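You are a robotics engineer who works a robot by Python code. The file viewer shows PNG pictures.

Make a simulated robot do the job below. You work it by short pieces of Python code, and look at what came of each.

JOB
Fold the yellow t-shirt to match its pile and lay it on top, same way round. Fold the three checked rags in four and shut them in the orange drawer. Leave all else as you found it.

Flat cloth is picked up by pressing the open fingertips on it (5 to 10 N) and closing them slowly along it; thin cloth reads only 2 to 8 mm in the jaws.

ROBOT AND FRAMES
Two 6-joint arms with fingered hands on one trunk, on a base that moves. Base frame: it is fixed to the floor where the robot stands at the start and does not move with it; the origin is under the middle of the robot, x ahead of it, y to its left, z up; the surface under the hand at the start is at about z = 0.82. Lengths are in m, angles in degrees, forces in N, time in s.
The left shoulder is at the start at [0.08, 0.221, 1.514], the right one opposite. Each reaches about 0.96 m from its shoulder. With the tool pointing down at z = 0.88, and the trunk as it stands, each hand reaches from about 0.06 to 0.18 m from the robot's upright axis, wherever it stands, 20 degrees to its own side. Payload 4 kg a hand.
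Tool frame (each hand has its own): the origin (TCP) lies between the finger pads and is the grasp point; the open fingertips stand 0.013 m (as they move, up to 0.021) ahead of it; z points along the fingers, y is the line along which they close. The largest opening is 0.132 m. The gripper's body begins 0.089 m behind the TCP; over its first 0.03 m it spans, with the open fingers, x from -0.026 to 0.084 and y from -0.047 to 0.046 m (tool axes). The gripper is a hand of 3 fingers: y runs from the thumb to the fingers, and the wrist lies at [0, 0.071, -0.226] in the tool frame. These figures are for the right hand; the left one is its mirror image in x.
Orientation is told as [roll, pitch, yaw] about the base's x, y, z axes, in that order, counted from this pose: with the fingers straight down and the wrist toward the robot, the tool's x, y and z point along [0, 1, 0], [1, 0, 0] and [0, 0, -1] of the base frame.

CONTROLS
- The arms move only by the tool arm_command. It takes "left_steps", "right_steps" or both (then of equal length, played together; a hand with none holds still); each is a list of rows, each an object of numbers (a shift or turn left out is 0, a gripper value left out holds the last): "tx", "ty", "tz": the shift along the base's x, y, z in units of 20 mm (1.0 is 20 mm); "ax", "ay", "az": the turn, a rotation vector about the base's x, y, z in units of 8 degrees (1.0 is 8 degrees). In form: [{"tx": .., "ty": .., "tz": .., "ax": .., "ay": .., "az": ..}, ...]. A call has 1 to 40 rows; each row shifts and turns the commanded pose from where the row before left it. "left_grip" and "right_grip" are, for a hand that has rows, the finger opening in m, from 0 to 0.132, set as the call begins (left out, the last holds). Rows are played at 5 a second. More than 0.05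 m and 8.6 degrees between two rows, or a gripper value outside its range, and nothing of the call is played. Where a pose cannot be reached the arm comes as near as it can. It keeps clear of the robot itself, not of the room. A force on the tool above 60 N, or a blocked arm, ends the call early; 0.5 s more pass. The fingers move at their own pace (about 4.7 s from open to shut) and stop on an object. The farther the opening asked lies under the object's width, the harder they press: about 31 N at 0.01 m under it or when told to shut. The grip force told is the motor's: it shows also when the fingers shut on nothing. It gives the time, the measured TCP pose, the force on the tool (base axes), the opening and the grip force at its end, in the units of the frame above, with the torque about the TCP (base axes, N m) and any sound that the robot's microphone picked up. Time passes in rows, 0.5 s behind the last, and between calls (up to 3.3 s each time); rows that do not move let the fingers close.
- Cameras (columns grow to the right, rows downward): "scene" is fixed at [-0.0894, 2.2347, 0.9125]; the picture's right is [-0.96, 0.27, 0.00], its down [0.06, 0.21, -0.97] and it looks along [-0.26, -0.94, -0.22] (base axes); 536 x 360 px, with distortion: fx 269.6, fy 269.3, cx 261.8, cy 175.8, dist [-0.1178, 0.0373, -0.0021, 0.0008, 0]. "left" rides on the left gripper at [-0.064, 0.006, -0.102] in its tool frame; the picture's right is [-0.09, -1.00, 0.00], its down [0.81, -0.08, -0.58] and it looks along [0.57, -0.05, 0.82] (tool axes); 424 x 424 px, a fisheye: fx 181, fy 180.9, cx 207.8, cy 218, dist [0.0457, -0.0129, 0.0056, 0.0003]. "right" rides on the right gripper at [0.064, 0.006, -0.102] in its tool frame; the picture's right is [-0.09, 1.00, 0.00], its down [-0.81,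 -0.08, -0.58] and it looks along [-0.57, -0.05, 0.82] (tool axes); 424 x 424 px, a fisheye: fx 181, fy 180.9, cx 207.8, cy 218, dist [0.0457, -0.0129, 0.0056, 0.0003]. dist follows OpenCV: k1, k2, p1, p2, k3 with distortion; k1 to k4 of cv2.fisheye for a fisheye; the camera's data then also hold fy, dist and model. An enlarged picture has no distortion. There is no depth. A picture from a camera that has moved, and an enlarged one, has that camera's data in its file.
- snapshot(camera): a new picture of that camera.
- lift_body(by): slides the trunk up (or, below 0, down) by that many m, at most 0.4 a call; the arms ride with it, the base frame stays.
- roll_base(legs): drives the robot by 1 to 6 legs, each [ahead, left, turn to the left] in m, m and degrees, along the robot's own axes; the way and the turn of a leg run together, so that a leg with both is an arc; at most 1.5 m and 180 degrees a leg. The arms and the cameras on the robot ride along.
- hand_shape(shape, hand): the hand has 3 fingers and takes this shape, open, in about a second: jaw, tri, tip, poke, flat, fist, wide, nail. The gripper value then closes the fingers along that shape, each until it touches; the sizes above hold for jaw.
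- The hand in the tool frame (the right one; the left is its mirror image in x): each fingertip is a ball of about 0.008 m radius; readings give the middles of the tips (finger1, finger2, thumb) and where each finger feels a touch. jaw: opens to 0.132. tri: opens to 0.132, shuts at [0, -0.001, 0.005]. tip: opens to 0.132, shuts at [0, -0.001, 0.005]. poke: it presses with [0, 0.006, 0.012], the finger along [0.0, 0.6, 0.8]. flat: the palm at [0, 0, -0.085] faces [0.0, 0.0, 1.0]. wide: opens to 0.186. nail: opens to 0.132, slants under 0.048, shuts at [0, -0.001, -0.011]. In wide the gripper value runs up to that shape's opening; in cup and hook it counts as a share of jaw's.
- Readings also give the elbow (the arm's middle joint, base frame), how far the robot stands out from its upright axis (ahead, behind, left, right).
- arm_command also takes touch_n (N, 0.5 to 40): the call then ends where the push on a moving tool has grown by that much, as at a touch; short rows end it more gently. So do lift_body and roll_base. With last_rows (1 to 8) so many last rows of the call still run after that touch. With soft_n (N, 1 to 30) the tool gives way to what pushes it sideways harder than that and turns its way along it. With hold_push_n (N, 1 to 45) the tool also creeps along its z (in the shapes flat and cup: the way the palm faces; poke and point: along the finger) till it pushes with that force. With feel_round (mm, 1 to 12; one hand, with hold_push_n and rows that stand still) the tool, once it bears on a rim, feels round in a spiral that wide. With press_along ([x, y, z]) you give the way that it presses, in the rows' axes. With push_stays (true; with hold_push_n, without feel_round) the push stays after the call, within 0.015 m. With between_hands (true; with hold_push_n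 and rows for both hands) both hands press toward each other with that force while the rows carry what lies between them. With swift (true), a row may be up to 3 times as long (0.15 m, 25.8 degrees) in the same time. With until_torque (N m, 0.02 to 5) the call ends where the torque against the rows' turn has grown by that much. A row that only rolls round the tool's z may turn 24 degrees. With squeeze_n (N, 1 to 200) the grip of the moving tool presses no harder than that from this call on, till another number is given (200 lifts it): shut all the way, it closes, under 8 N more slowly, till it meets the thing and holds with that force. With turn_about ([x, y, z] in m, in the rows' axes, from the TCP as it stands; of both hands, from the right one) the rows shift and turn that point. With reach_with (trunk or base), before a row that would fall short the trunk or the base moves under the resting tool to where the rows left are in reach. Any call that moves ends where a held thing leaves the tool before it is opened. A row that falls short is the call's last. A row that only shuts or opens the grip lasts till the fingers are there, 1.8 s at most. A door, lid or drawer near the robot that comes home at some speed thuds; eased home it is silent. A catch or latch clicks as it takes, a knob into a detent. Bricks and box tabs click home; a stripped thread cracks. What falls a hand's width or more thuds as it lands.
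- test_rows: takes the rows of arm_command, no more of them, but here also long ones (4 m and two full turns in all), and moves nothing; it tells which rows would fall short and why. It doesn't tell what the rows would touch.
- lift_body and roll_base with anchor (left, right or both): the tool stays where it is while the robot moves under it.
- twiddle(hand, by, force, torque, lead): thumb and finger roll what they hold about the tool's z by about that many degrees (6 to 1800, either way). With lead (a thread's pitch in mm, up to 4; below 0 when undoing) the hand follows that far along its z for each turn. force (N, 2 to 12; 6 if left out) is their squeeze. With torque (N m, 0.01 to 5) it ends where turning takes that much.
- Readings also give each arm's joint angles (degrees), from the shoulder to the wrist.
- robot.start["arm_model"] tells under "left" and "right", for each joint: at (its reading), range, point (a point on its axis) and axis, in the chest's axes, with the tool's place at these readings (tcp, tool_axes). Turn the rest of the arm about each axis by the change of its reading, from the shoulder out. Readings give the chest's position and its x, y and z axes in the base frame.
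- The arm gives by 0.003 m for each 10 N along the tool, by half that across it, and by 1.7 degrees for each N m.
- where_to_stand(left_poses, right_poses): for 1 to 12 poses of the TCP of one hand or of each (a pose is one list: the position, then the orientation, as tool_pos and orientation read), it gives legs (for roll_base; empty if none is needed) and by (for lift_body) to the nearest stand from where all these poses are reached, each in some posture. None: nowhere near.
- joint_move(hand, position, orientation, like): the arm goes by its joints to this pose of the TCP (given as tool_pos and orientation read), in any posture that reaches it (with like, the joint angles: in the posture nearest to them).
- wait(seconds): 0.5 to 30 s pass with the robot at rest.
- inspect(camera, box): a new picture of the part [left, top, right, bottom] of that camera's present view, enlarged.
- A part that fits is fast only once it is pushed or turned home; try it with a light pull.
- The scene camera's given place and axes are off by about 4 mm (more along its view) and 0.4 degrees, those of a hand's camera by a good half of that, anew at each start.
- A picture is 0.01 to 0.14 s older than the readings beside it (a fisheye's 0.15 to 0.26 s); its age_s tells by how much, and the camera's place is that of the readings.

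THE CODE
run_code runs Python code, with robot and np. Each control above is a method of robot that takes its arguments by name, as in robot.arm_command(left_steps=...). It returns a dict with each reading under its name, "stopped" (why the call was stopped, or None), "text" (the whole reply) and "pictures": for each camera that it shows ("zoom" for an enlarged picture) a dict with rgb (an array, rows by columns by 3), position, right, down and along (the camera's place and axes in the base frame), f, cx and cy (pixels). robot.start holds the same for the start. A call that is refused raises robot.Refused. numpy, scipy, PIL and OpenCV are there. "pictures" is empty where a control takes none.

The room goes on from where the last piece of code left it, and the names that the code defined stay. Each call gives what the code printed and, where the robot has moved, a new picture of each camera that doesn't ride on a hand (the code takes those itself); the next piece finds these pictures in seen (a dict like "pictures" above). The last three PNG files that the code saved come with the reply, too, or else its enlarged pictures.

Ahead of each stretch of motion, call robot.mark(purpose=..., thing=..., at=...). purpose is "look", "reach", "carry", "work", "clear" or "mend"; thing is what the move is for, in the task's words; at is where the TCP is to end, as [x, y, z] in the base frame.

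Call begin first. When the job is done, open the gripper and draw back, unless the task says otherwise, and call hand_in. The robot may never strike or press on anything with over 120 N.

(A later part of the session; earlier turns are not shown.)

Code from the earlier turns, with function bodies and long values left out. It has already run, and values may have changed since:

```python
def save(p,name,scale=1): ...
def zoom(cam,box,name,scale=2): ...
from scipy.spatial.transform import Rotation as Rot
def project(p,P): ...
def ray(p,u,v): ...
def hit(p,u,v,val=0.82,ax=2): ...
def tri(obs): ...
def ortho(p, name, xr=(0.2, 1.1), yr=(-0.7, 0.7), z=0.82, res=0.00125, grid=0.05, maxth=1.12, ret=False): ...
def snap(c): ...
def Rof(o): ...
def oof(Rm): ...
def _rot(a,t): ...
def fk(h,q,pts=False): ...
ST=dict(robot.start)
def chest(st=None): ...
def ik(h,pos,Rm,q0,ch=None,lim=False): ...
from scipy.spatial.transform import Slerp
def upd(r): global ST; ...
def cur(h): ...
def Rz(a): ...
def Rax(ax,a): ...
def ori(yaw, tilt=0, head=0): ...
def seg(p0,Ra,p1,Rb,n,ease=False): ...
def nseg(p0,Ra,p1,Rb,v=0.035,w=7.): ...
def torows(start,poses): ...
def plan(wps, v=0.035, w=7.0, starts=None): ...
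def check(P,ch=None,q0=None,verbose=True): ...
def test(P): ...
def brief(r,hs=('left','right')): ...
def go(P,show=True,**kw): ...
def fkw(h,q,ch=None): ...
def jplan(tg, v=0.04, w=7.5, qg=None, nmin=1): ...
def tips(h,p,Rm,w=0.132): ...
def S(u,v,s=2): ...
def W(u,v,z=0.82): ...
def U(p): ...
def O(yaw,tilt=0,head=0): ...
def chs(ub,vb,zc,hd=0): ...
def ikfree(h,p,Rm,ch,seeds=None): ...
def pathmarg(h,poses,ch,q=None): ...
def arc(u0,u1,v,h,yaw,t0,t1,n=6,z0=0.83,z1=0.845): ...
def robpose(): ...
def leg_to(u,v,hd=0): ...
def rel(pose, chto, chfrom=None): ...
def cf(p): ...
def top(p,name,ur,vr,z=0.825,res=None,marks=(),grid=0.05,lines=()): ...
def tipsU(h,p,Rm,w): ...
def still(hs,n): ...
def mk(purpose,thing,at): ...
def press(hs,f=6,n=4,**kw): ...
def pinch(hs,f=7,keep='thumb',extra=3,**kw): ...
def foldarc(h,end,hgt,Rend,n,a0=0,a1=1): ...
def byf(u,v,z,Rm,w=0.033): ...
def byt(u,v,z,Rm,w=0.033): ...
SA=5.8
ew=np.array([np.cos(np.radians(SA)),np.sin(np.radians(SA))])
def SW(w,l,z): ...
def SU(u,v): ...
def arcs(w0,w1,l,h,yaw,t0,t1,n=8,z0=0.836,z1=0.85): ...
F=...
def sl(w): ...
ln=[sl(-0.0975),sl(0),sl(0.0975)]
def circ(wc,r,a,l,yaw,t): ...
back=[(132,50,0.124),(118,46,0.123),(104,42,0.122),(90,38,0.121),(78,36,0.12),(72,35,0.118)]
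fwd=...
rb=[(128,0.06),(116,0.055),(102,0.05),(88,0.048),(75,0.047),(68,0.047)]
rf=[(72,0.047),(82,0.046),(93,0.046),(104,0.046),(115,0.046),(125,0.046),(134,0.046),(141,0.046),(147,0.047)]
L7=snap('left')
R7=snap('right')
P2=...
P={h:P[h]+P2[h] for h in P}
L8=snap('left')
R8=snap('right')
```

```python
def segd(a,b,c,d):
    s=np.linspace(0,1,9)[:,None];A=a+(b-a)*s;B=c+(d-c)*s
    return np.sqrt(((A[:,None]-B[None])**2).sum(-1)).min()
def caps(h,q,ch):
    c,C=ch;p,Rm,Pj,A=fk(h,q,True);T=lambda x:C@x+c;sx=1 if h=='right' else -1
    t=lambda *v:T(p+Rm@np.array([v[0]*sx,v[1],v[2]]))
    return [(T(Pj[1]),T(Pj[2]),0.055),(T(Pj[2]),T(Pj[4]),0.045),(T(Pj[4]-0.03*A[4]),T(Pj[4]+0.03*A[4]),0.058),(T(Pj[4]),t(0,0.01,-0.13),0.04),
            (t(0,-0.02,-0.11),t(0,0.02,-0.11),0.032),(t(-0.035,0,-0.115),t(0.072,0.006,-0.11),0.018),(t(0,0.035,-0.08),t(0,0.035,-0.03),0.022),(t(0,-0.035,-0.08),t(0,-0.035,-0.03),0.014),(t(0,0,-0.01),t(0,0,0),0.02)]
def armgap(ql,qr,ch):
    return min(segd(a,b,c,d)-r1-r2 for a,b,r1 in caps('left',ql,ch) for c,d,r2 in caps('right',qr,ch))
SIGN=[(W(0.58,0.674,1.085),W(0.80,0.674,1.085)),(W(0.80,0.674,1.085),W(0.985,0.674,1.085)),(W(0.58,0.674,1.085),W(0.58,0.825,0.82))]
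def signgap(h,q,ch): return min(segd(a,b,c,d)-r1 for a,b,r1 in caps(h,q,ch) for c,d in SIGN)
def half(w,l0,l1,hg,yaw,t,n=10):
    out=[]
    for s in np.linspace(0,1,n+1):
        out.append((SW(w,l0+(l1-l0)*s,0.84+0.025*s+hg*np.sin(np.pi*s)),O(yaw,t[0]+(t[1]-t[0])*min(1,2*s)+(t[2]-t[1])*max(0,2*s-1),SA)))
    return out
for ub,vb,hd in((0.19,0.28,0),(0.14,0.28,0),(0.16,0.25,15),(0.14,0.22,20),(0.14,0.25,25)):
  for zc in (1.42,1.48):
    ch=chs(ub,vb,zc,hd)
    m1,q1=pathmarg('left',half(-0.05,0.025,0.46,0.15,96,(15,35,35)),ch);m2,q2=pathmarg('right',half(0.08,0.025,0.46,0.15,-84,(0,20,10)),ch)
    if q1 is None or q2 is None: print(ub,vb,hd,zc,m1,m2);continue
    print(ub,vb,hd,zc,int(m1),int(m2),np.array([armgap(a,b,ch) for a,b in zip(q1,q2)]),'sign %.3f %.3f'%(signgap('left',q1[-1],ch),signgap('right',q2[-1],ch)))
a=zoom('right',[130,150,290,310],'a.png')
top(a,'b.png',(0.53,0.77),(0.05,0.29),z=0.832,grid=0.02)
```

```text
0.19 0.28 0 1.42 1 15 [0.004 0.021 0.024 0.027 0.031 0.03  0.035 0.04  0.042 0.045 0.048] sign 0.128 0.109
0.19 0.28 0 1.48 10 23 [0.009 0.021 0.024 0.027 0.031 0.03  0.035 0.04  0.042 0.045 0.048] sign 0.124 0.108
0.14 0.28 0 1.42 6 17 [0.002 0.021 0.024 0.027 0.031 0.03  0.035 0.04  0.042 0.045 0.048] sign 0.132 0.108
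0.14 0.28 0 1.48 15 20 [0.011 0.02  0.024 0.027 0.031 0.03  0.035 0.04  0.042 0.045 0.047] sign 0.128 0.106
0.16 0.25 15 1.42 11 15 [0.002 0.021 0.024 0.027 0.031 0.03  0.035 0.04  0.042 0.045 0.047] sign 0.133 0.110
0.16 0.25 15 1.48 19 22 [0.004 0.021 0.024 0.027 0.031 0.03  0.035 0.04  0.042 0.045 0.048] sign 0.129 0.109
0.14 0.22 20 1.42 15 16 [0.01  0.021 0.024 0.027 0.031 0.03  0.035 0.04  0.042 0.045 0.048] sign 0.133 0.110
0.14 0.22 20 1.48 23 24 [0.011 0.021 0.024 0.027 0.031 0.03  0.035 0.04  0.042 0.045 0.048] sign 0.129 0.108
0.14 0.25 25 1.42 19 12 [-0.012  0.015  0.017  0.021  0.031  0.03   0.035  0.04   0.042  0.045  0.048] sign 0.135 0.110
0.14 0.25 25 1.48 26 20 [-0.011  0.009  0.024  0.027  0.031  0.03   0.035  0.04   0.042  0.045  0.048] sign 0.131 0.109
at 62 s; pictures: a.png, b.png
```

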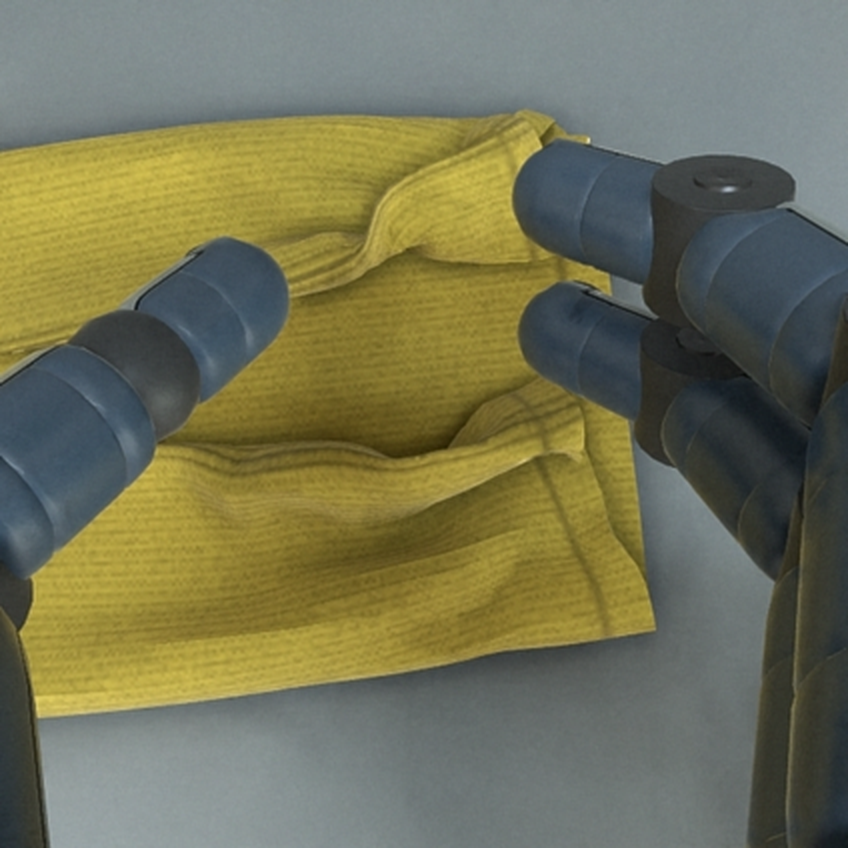

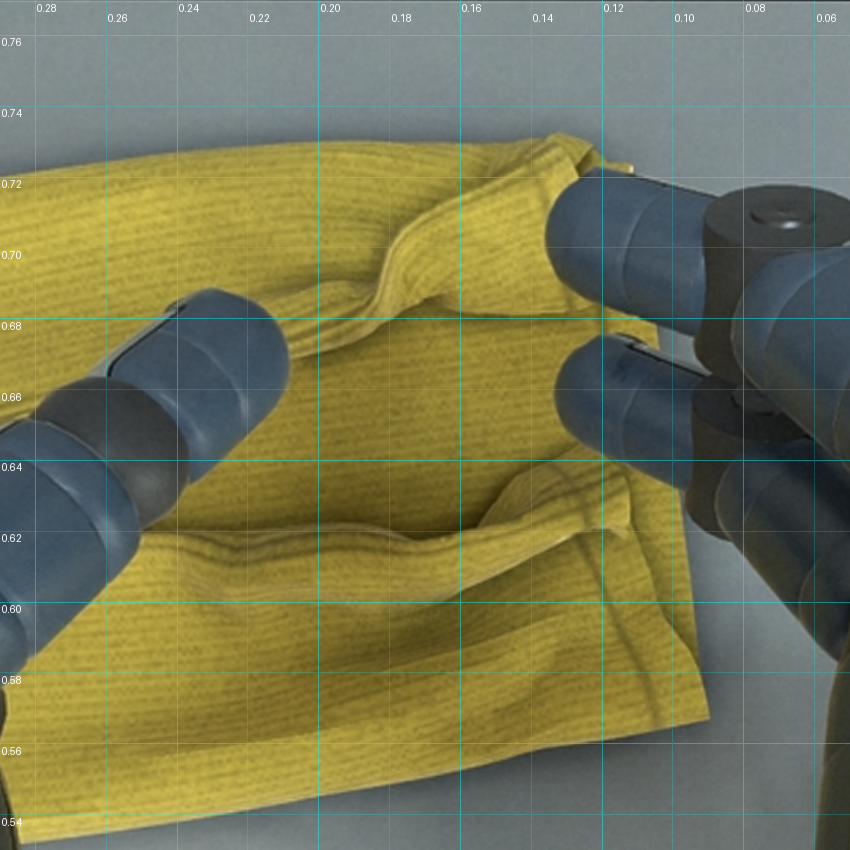

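```python
gl=(W(0.583,0.122,0.875),Rax(W(1,0,0),-4)@O(96,20,SA));gr=(W(0.713,0.139,0.875),O(-84,0))
print(np.array(tipsU('left',*gl,0.03)))
mk('reach','yellow t-shirt (hem)',gl[0])
r=upd(robot.lift_body(by=0.06));print(ST['chest position'])
P=plan({'left':[(W(0.57,0.28,0.95),O(96,30,SA)),gl],'right':[(W(0.71,0.14,0.95),O(-84,12,SA)),gr]},v=0.035,w=6)
check(P);test(P)
def gaps(P):
    ch=chest();q={h:np.array(ST[h+'_joint angles'],float) for h in('left','right')};o=[]
    for i in range(len(next(iter(P.values())))):
        for h in P: q[h],_,_=ik(h,*P[h][i],q[h],ch)
        o.append((armgap(q['left'],q['right'],ch),min(signgap(h,q[h],ch) for h in P)))
    o=np.array(o);print('arm gap min %.3f at %d, sign gap min %.3f'%(o[:,0].min(),o[:,0].argmin(),o[:,1].min()))
gaps(P)
```

```text
[[0.571 0.143 0.865]
 [0.594 0.146 0.873]
 [0.587 0.099 0.873]]
[0.2397, 0.2356, 1.4808]
left n 12 min margin 7 at 0 end q [-52.  -1.   0.  93.  12. -46. 137.] elbow end [0.371 0.407 1.106] elbow zmin 1.10
right n 12 min margin 18 at 0 end q [ -2.  11.   0.  82.  40. -95.  89.] elbow end [ 0.381 -0.015  1.121] elbow zmin 1.10
every row is in reach
left fingertips at the last pose, as now bent (base frame): [[0.609, 0.033, 0.873], [0.587, 0.034, 0.865], [0.593, -0.018, 0.874]]
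right fingertips at the last pose, as now bent (base frame): [[0.736, -0.025, 0.87], [0.712, -0.023, 0.87], [0.729, 0.027, 0.871]]
arm gap min 0.022 at 11, sign gap min 0.191
at 64 s; pictures: scene
```

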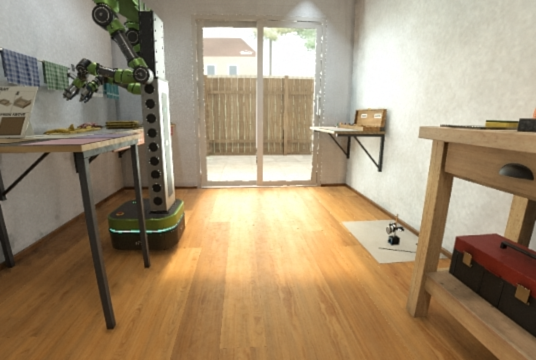

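```python
RLh=Rax(W(1,0,0),3)@O(96,20,SA)
gl=(W(0.584,0.124,0.875),RLh)
print(np.array(tipsU('left',*gl,0.03)))
P=plan({'left':[(W(0.57,0.28,0.95),O(96,30,SA)),gl],'right':[(W(0.71,0.14,0.95),O(-84,12,SA)),gr]},v=0.035,w=6)
check(P);gaps(P)
t=robot.test_rows(**{h+'_steps':torows(cur(h),P[h]) for h in P})['text'];print(t)
if t.startswith('every'):
    r=go(P,left_grip=0.032,right_grip=0.032)
    L9=snap('left');R9=snap('right')
    top(L9,'a.png',(0.50,0.72),(0.04,0.26),z=0.828,marks=tipsU('left',*cur('left'),0.032),grid=0.02)
    top(R9,'b.png',(0.58,0.80),(0.04,0.26),z=0.828,marks=tipsU('right',*cur('right'),0.032),grid=0.02)
    c=zoom('scene',[30,70,130,150],'c.png')
```

```text
[[0.572 0.146 0.867]
 [0.595 0.148 0.876]
 [0.588 0.101 0.87 ]]
left n 11 min margin 7 at 0 end q [-54.   2.   0.  91.   5. -52. 140.] elbow end [0.378 0.389 1.108] elbow zmin 1.10
right n 11 min margin 18 at 0 end q [ -2.  11.   0.  82.  40. -95.  89.] elbow end [ 0.381 -0.015  1.121] elbow zmin 1.10
arm gap min -0.002 at 10, sign gap min 0.191
every row is in reach
left fingertips at the last pose, as now bent (base frame): [[0.611, 0.034, 0.876], [0.589, 0.037, 0.868], [0.595, -0.016, 0.87]]
right fingertips at the last pose, as now bent (base frame): [[0.736, -0.024, 0.87], [0.712, -0.022, 0.87], [0.729, 0.027, 0.871]]
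t 66.6 stopped: None
  left [0.5957, 0.0102, 0.8759] [-20.5, -2.6, 85.2] F [-0.8, 0.1, -0.3] w 0.032 g 0.0 q [-54.9, 1.8, 0.0, 91.8, 4.4, -52.0, 141.7]
  right [0.7266, 0.0014, 0.8752] [0.4, 0.3, -94.8] F [-0.1, -0.1, 0.7] w 0.0315 g 0.0 q [-1.5, 10.2, 0.0, 83.3, 40.4, -95.3, 88.5]
at 67 s; pictures: scene, a.png, b.png, c.png
```

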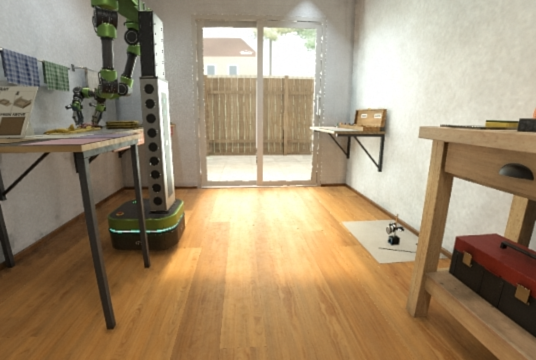

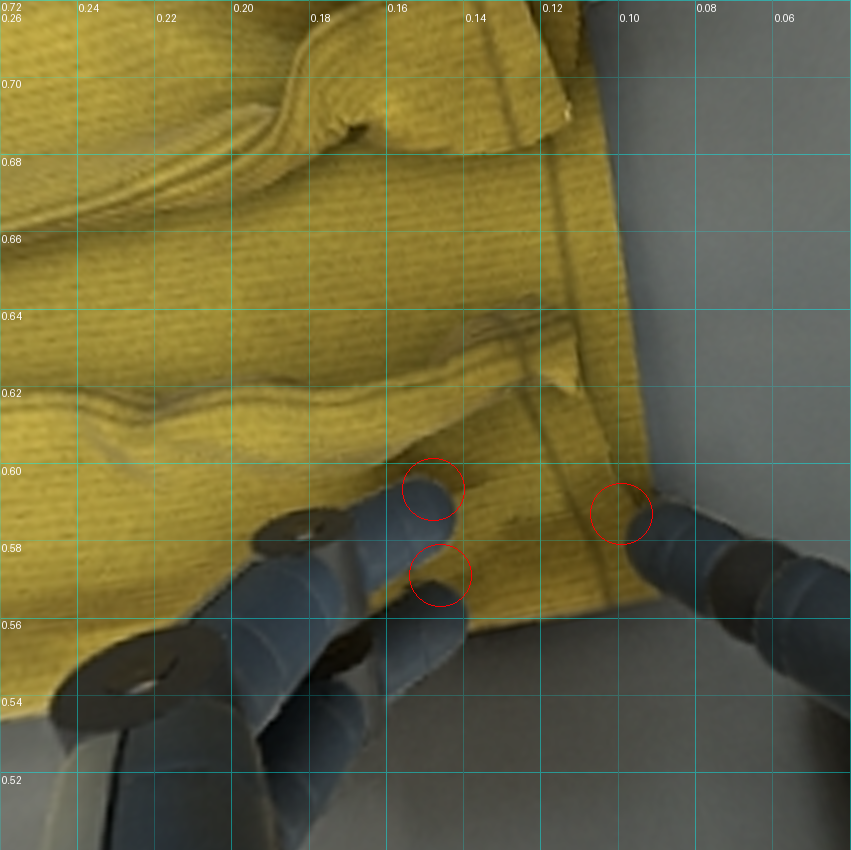

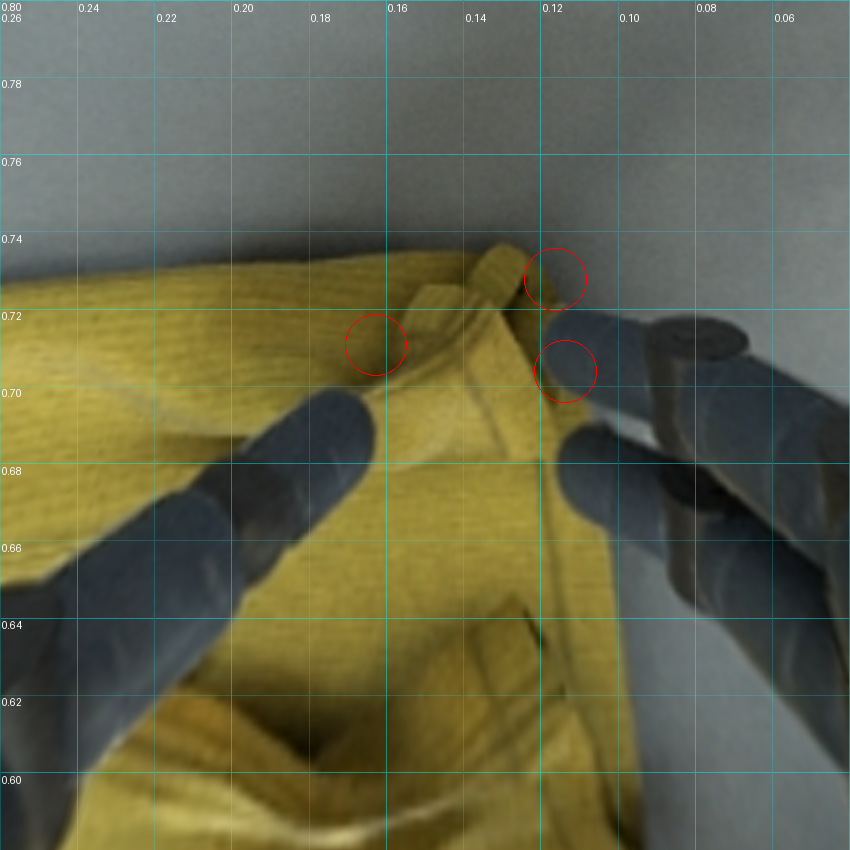

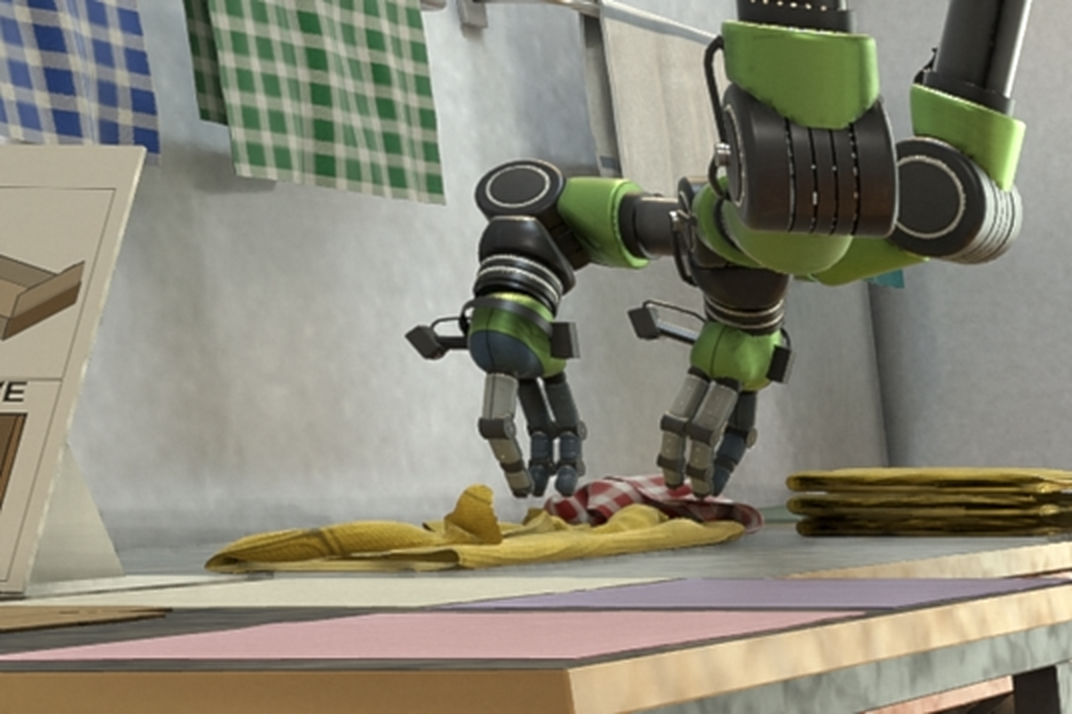

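```python
gl=(W(0.578,0.124,0.844),RLh);gr=(W(0.710,0.143,0.841),O(-84,0))
r=go(plan({'left':[gl],'right':[gr]},v=0.012))
r=press(['left','right'],7,6)
mk('work','yellow t-shirt (pinch hem)',cur('left')[0])
if min(ST['left_force'][2],ST['right_force'][2])>4:
    r=pinch(['left','right'],keep={'left':'fingers','right':'thumb'})
    print(ST['left_fingertips'],ST['right_fingertips'])
a=zoom('left',[120,110,310,300],'a.png');b=zoom('right',[110,110,300,300],'b.png')
```

```text
t 68.4 stopped: None
  left [0.5913, 0.0124, 0.8436] [-20.0, -3.1, 84.8] F [-0.3, 0.0, 0.6] w 0.032 g 0.1 q [-55.2, 1.9, 0.0, 86.5, 4.9, -47.4, 141.2]
  right [0.7238, 0.0065, 0.8411] [-0.2, -0.1, -94.8] F [-0.4, -0.3, 0.5] w 0.0313 g 0.0 q [-2.3, 10.5, 0.0, 77.4, 39.8, -90.8, 85.8]
t 69.9 stopped: None
  left [0.593, 0.0131, 0.8392] [-20.0, -3.1, 84.8] F [-1.9, 0.2, 7.2] w 0.0323 g 0.0 q [-54.9, 2.2, 0.0, 85.4, 5.3, -46.7, 140.6]
  right [0.724, 0.0066, 0.8373] [-0.2, 0.0, -94.8] F [0.4, -0.2, 6.7] w 0.0321 g 0.0 q [-2.3, 10.8, 0.0, 76.2, 39.9, -90.2, 85.2]
  | left_mean force: [-1.04, -0.05, 3.85]
  | right_mean force: [0.24, -0.25, 4.2]
t 72.3 stopped: None
  left [0.5951, 0.0261, 0.839] [-20.1, -3.0, 84.8] F [0.2, -0.1, 5.4] w 0.0 g 31.1 q [-53.9, 0.4, 0.0, 87.4, 6.2, -47.0, 139.2]
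  right [0.7257, 0.0195, 0.8377] [-0.1, -0.1, -94.9] F [0.7, -0.5, 4.7] w 0.0015 g 30.6 q [-4.0, 10.6, 0.0, 76.5, 39.9, -89.2, 86.6]
  | left_mean force: [-0.54, 0.04, 6.78]
  | right_mean force: [-0.07, -1.43, 6.88]
[[-0.0117, 0.0065, 0.006], [0.0118, 0.0081, 0.0038], [0.0006, -0.0045, 0.0034]] [[0.0121, 0.008, 0.0067], [-0.012, 0.0074, 0.0058], [-0.0003, -0.0114, 0.0042]]
at 72 s; pictures: scene, a.png, b.png
```

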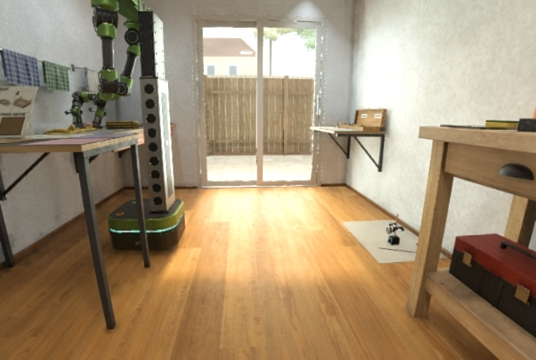

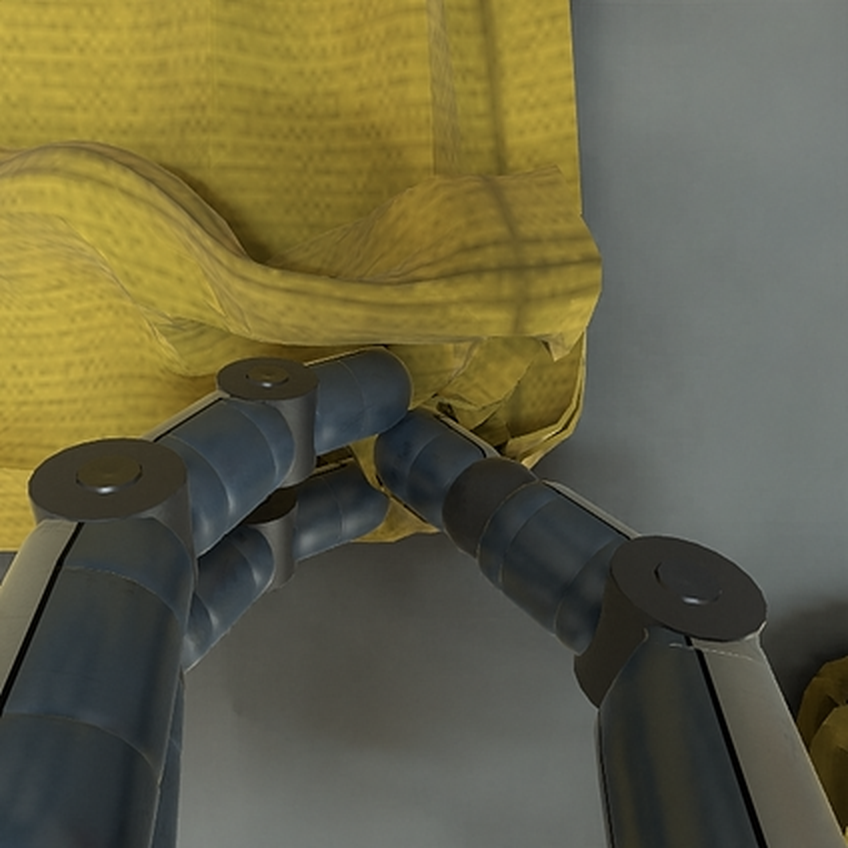

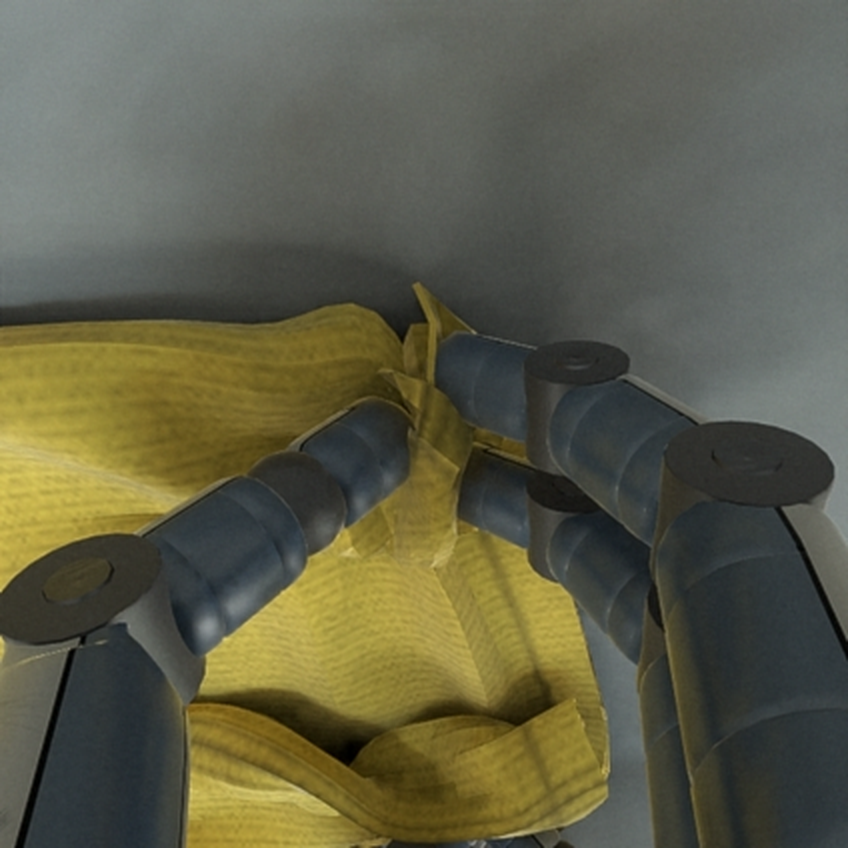

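```python
def harc(h,end,hg,Rm,Re,n,pw=1.0):
    p0,Ra=cur(h);sl_=Slerp([0,0.45,1],Rot.from_matrix([Ra,Rm,Re]));out=[]
    for s in np.linspace(0,1,n+1)[1:]:
        k=0.6*s+0.4*(1-np.cos(np.pi*s))/2
        p=p0+(end-p0)*k;p[2]+=hg*np.sin(np.pi*s)**pw
        out.append((p,sl_(s).as_matrix()))
    return out
F={'left':harc('left',W(0.533,0.524,0.872),0.155,O(96,35,SA),O(96,35,SA),26),'right':harc('right',W(0.662,0.537,0.872),0.155,O(-84,20,SA),O(-84,10,SA),26)}
check(F);gaps(F);test(F)
mk('work','yellow t-shirt (fold hem onto collar)',F['left'][-1][0])
r=go({h:F[h][:13] for h in F})
L7=snap('left');R7=snap('right');save(L7,'l.png',2);save(R7,'r.png',2);b=zoom('scene',[30,70,130,150],'b.png')
```

```text
left n 26 min margin 9 at 13 end q [ 34. -34.   0. 115.  52. -79.  40.] elbow end [0.194 0.367 1.148] elbow zmin 1.10
right n 26 min margin 24 at 1 end q [-48.  28.   0.  56.  29. -53. 117.] elbow end [0.44  0.13  1.168] elbow zmin 1.11
arm gap min 0.011 at 0, sign gap min 0.123
left hand would fall short: row 21, 22, 23, 24, 25, 26 (row 21: the arm would meet the robot's body; short by 0.004 m and 0.0 degrees; no clear posture reaches the last pose from here; it does with the base 0.1 m ahead and 0.0 to the left; it does with the tool turned by [12.0, -1.0, 9.0] degrees about the base axes; with reach_with the robot looks for a place from which the rows are in reach)
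left fingertips at the last pose, as now bent (base frame): [[0.636, 0.419, 0.872], [0.615, 0.423, 0.86], [0.624, 0.41, 0.867]]
right fingertips at the last pose, as now bent (base frame): [[0.763, 0.393, 0.866], [0.74, 0.395, 0.862], [0.753, 0.413, 0.866]]
t 76.4 stopped: None
  left [0.6087, 0.2212, 1.0087] [-34.9, 0.2, 85.2] F [-0.6, -0.4, 0.4] w 0.0 g 30.3 q [-36.2, -30.2, 0.0, 136.0, 12.7, -55.9, 117.0]
  right [0.7381, 0.2108, 1.0073] [18.8, -0.1, -94.7] F [0.4, -0.6, 1.0] w 0.0015 g 31.1 q [-31.3, 6.7, 0.0, 108.1, 28.8, -81.5, 112.6]
at 76 s; pictures: scene, l.png, r.png, b.png
```

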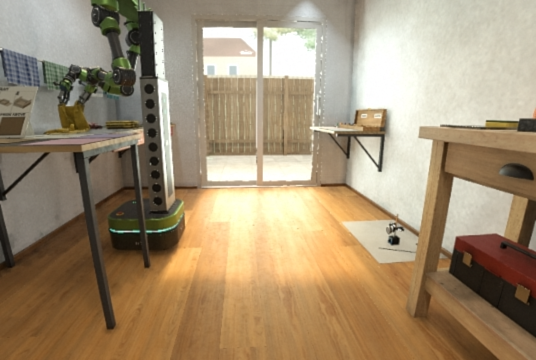

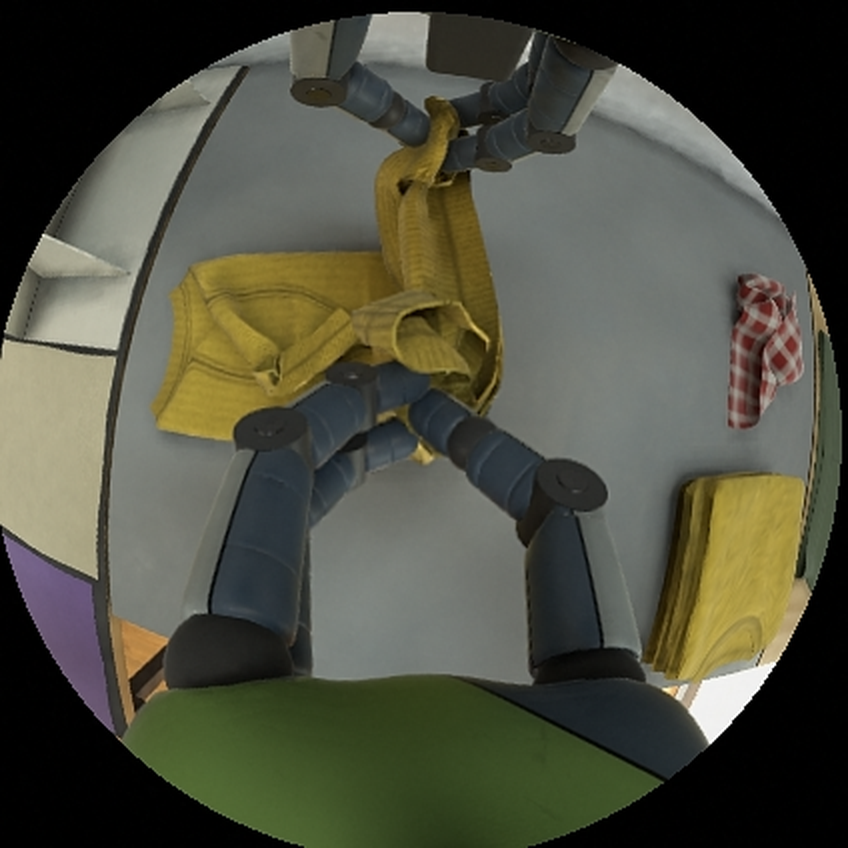

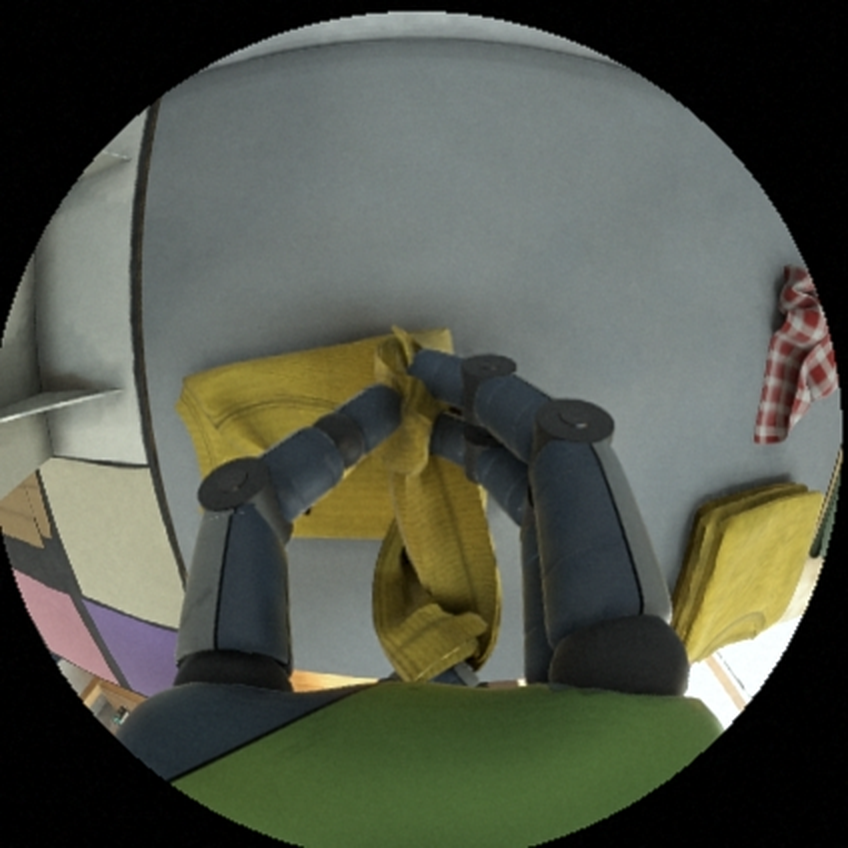

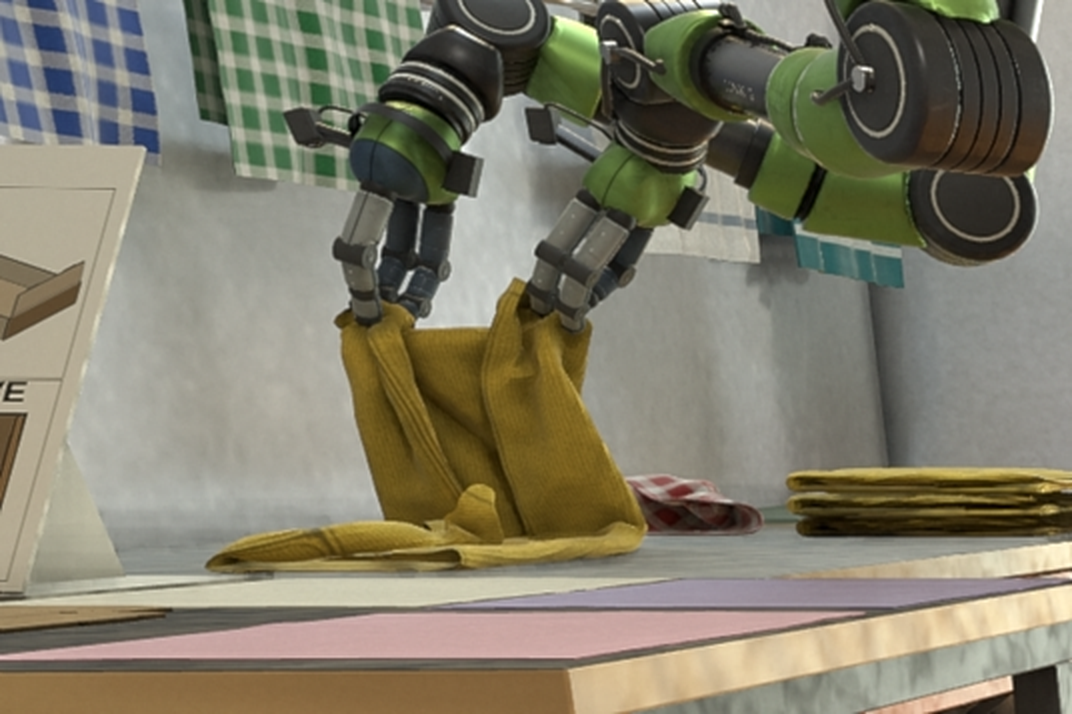

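```python
for tl_,yl in((27,96),(24,100),(21,104)):
    G={}
    for h,Re in(('left',O(yl,tl_,SA)),('right',O(-84,4,SA))):
        ps=[p for p,_ in F[h][13:]];Rs=[Q for _,Q in seg(*cur(h),ps[-1],Re,9)];Rs+= [Re]*4
        G[h]=list(zip(ps,Rs))
    check(G);gaps(G)
    t=robot.test_rows(**{h+'_steps':torows(cur(h),G[h]) for h in G})['text'];print(t[:200])
    if t.startswith('every'): break
```

```text
left n 13 min margin 8 at 2 end q [ 29. -31.   0. 116.  47. -83.  52.] elbow end [0.206 0.386 1.139] elbow zmin 1.14
right n 13 min margin 33 at 0 end q [-47.  32.   0.  50.  33. -56. 117.] elbow end [0.46  0.138 1.182] elbow zmin 1.12
arm gap min 0.035 at 0, sign gap min 0.122
left hand would fall short: row 9, 10, 11, 12, 13 (row 9: the arm would meet the robot's body; short by 0.014 m and 1.0 degrees; no clear posture reaches the last pose from here; it does with the base
left n 13 min margin 8 at 2 end q [ 29. -30.   0. 116.  47. -83.  58.] elbow end [0.21  0.39  1.137] elbow zmin 1.14
right n 13 min margin 33 at 0 end q [-47.  32.   0.  50.  33. -56. 117.] elbow end [0.46  0.138 1.182] elbow zmin 1.12
arm gap min 0.033 at 6, sign gap min 0.117
left hand would fall short: row 9, 10, 11, 12, 13 (row 9: the arm would meet the robot's body; short by 0.012 m and 1.0 degrees; no clear posture reaches the last pose from here; it does with the base
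left n 13 min margin 8 at 2 end q [ 28. -29.   0. 116.  47. -82.  64.] elbow end [0.214 0.393 1.135] elbow zmin 1.13
right n 13 min margin 33 at 0 end q [-47.  32.   0.  50.  33. -56. 117.] elbow end [0.46  0.138 1.182] elbow zmin 1.12
arm gap min 0.029 at 12, sign gap min 0.111
left hand would fall short: row 9, 10, 11, 12, 13 (row 9: the arm would meet the robot's body; short by 0.008 m and 1.0 degrees; the last pose is in reach with the trunk moved by 0.1 m; with reach_wit
at 76 s; pictures: scene
```

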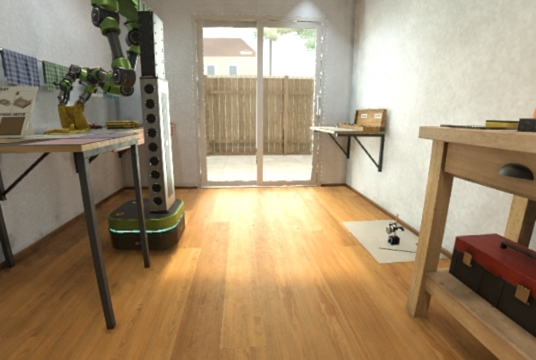

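```python
for tl_,yl,ro in((28,100,10),(26,105,14),(24,110,18)):
    G={}
    for h,Re in(('left',Rax(W(1,0,0),ro)@O(yl,tl_,SA)),('right',O(-84,4,SA))):
        ps=[p for p,_ in F[h][13:]];Rs=[Q for _,Q in seg(*cur(h),ps[-1],Re,8)];Rs+= [Re]*5
        G[h]=list(zip(ps,Rs))
    check(G);gaps(G)
    t=robot.test_rows(**{h+'_steps':torows(cur(h),G[h]) for h in G})['text'];print(t[:200])
    if t.startswith('every'):
        r=go(G)
        L7=snap('left');R7=snap('right');top(L7,'a.png',(0.42,0.82),(0.25,0.65),z=0.835);top(R7,'b.png',(0.42,0.82),(0.25,0.65),z=0.835);b=zoom('scene',[30,70,130,150],'c.png')
        break
```

```text
left n 13 min margin 8 at 2 end q [ 19. -34.   0. 118.  40. -69.  58.] elbow end [0.179 0.41  1.149] elbow zmin 1.14
right n 13 min margin 32 at 0 end q [-47.  32.   0.  50.  33. -56. 117.] elbow end [0.46  0.138 1.182] elbow zmin 1.12
arm gap min 0.035 at 0, sign gap min 0.122
left hand would fall short: row 12, 13 (row 12: the arm would meet the robot's body; short by 0.02 m and 0.0 degrees; no clear posture reaches the last pose from here; it does with the base 0.071 m ah
left n 13 min margin 8 at 2 end q [ 14. -35.   0. 119.  36. -63.  67.] elbow end [0.175 0.427 1.151] elbow zmin 1.14
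right n 13 min margin 32 at 0 end q [-47.  32.   0.  50.  33. -56. 117.] elbow end [0.46  0.138 1.182] elbow zmin 1.12
arm gap min 0.035 at 0, sign gap min 0.122
left hand would fall short: row 13 (row 13: the arm would meet the robot's body; short by 0.013 m and 0.0 degrees; the last pose is in reach with the trunk moved by 0.1 m; with reach_with the robot lo
left n 13 min margin 8 at 2 end q [  8. -35.   0. 119.  30. -57.  78.] elbow end [0.173 0.446 1.152] elbow zmin 1.14
right n 13 min margin 32 at 0 end q [-47.  32.   0.  50.  33. -56. 117.] elbow end [0.46  0.138 1.182] elbow zmin 1.12
arm gap min 0.035 at 0, sign gap min 0.122
every row is in reach
left fingertips at the last pose, as now bent (base frame): [[0.635, 0.421, 0.873], [0.613, 0.42, 0.864], [0.625, 0.41, 0.867]]
right fingertips at the last pose, as now bent (ba
t 80.1 stopped: None
  left [0.623, 0.413, 0.8717] [-29.2, -11.4, 98.1] F [-0.3, -0.2, 0.1] w 0.0 g 30.8 q [6.7, -35.6, 0.0, 119.5, 29.1, -56.4, 78.6]
  right [0.7517, 0.4023, 0.872] [4.0, -0.1, -95.3] F [0.4, -0.7, 0.3] w 0.0015 g 30.3 q [-47.0, 30.7, 0.0, 52.3, 32.4, -56.3, 118.0]
at 80 s; pictures: scene, a.png, b.png, c.png
```

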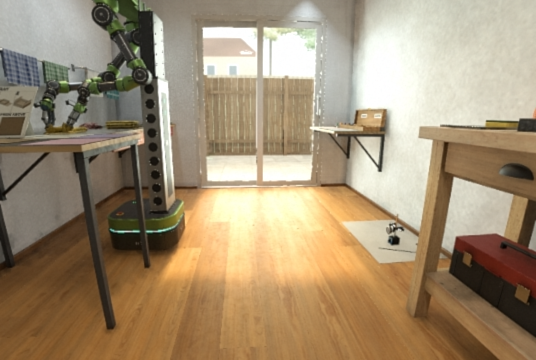

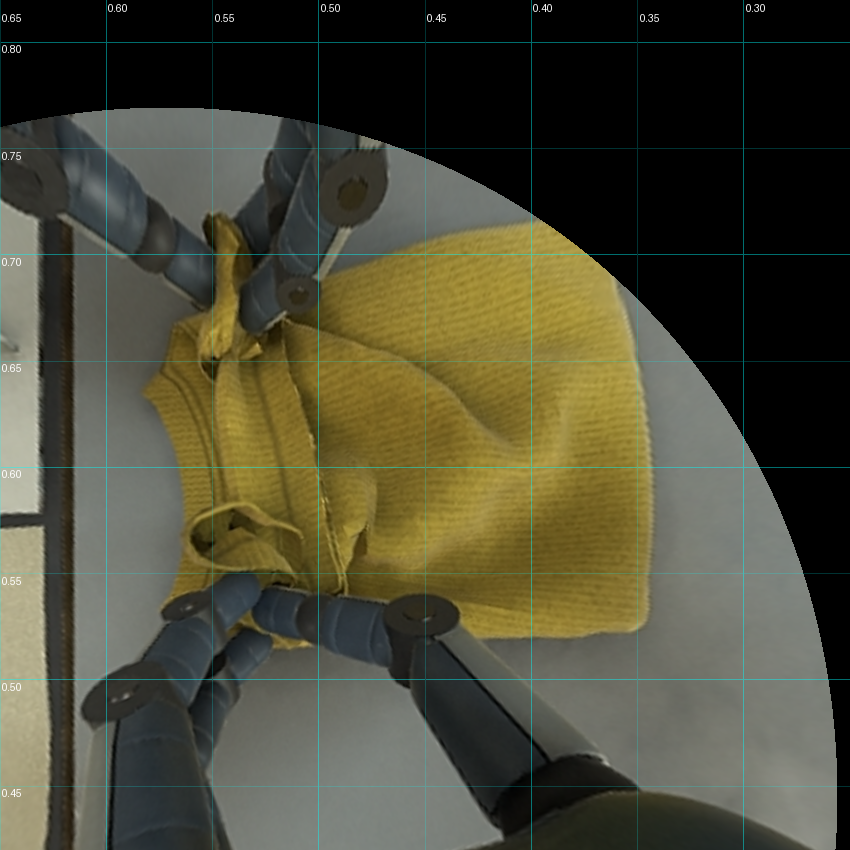

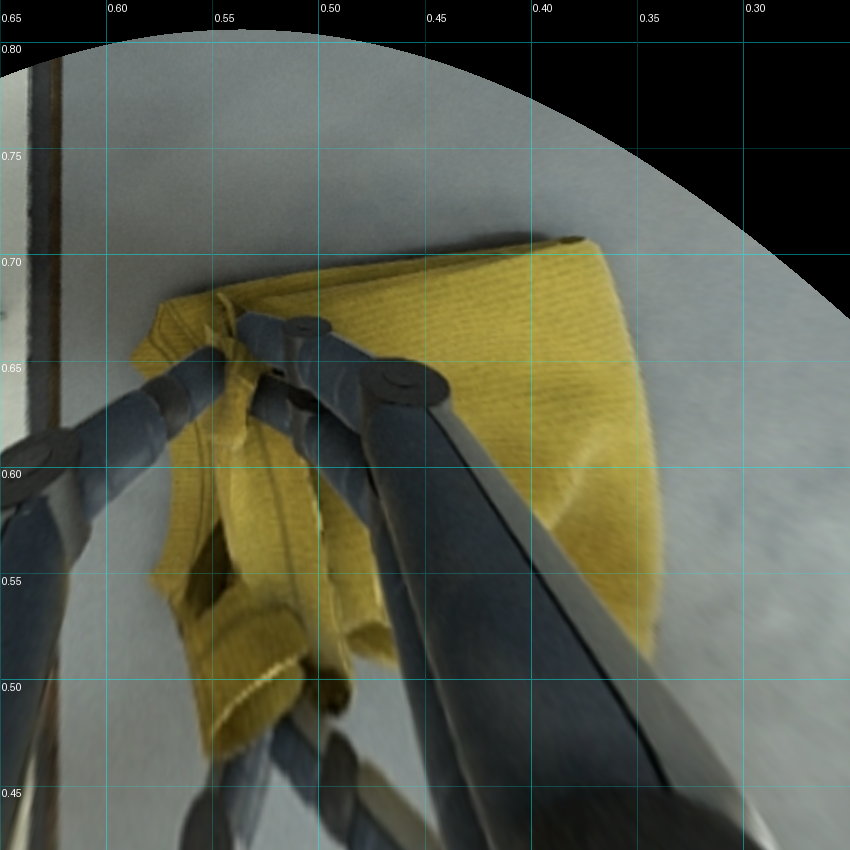

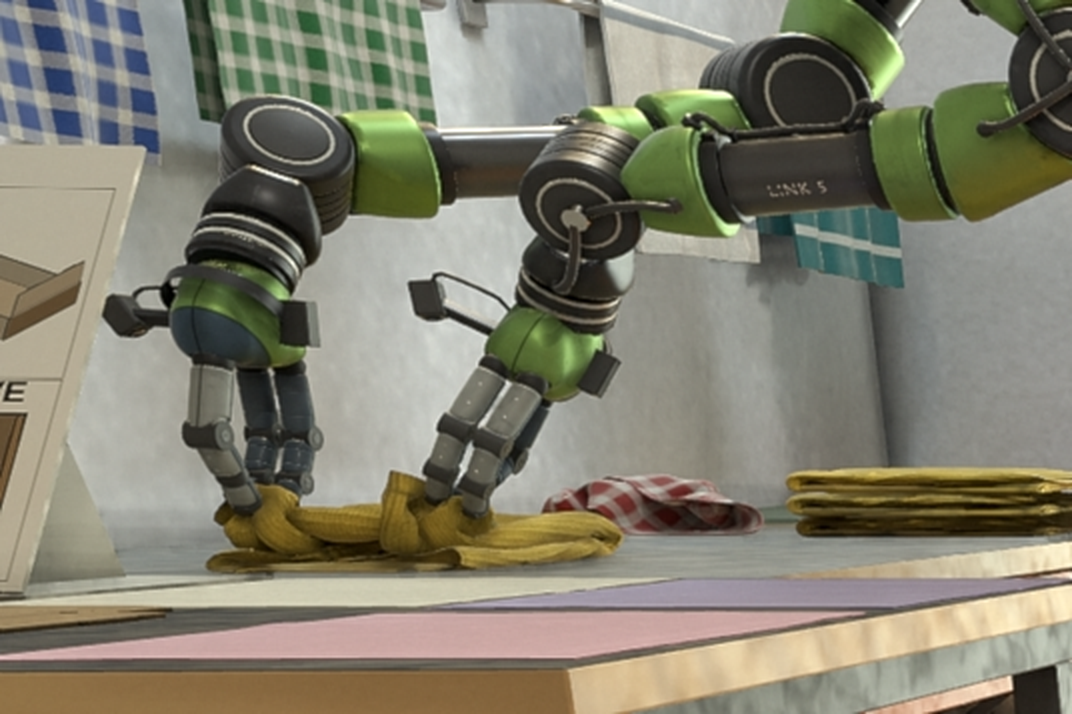

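```python
P={h:[cur(h)]*4 for h in('left','right')}
P2=plan({'left':[(W(0.535,0.525,0.925),cur('left')[1]),(W(0.45,0.50,0.97),O(135,15))],'right':[(W(0.662,0.537,0.925),cur('right')[1]),(W(0.63,0.375,0.96),O(-83,5,SA))]},v=0.025)
P={h:P[h]+P2[h] for h in P};check(P);gaps(P)
t=robot.test_rows(**{h+'_steps':torows(cur(h),P[h]) for h in P})['text'];print(t[:300])
if t.startswith('every'):
    mk('clear','yellow t-shirt',P['right'][-1][0])
    r=go(P,left_grip=0.04,right_grip=0.04)
    L7=snap('left');R7=snap('right');top(L7,'a.png',(0.42,0.82),(0.25,0.65),z=0.835);top(R7,'b.png',(0.42,0.82),(0.25,0.65),z=0.835);b=zoom('scene',[30,90,120,150],'c.png')
```

```text
left n 14 min margin 7 at 13 end q [ 35. -48.   0. 140.  49. -76.  91.] elbow end [0.128 0.334 1.199] elbow zmin 1.15
right n 14 min margin 31 at 13 end q [-35.   8.   0.  99.  33. -84. 120.] elbow end [0.358 0.042 1.115] elbow zmin 1.12
arm gap min 0.039 at 6, sign gap min 0.096
left hand would fall short: row 9, 10, 11, 12, 13, 14 (row 9: the arm would meet the robot's body; short by 0.01 m and 4.0 degrees; no clear posture reaches the last pose from here; it does with the base 0.071 m ahead and 0.071 to the left; it does with the tool turned by [12.0, 8.0, 3.0] degrees ab
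at 80 s; pictures: scene
```

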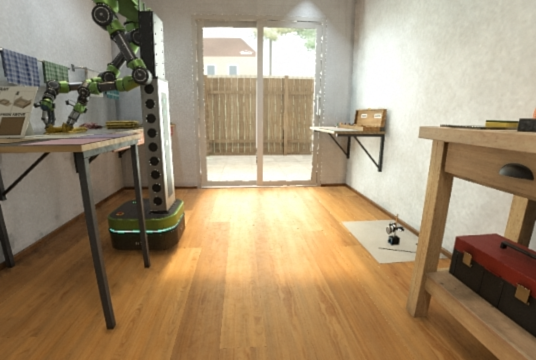

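```python
Rpick=Rax(W(*ew,0),22)@O(-84,0)
P={h:[cur(h)]*4 for h in('left','right')}
P2=plan({'left':[(W(0.535,0.522,0.925),cur('left')[1]),(W(0.53,0.505,1.0),Rax(W(1,0,0),14)@O(115,30,SA))],'right':[(W(0.662,0.537,0.925),cur('right')[1]),(W(0.625,0.355,0.92),Rpick)]},v=0.025)
P={h:P[h]+P2[h] for h in P};check(P);gaps(P)
t=robot.test_rows(**{h+'_steps':torows(cur(h),P[h]) for h in P})['text'];print(t[:300])
if t.startswith('every'):
    mk('clear','yellow t-shirt',P['right'][-1][0])
    r=go(P,left_grip=0.04,right_grip=0.04)
    L7=snap('left');R7=snap('right');top(L7,'a.png',(0.42,0.82),(0.25,0.65),z=0.835);top(R7,'b.png',(0.42,0.82),(0.25,0.65),z=0.835);b=zoom('scene',[30,90,120,150],'c.png')
```

```text
left n 15 min margin 6 at 14 end q [  7. -41.   0. 141.  32. -63.  86.] elbow end [0.138 0.452 1.174] elbow zmin 1.15
right n 15 min margin 36 at 14 end q [-22.   3.   0.  92.  60. -79. 102.] elbow end [0.33  0.015 1.108] elbow zmin 1.11
arm gap min 0.038 at 7, sign gap min 0.096
every row is in reach
left fingertips at the last pose, as now bent (base frame): [[0.627, 0.404, 1.002], [0.607, 0.401, 0.991], [0.619, 0.392, 0.997]]
right fingertips at the last pose, as now bent (base frame): [[0.693, 0.225, 0.912], [0.669, 0.227, 0.912], [0.682, 0.241, 0.922]]
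t 84.5 stopped: None
  left [0.6154, 0.3948, 1.0004] [-33.7, -3.5, 101.2] F [-0.4, -0.1, -0.4] w 0.0401 g 0.0 q [6.5, -42.0, 0.0, 141.0, 31.7, -62.6, 86.6]
  right [0.6804, 0.23, 0.9207] [0.5, 21.8, -94.5] F [0.6, -1.0, 0.7] w 0.0398 g 0.0 q [-22.1, 2.4, 0.0, 93.4, 59.8, -78.8, 102.4]
at 84 s; pictures: scene, a.png, b.png, c.png
```

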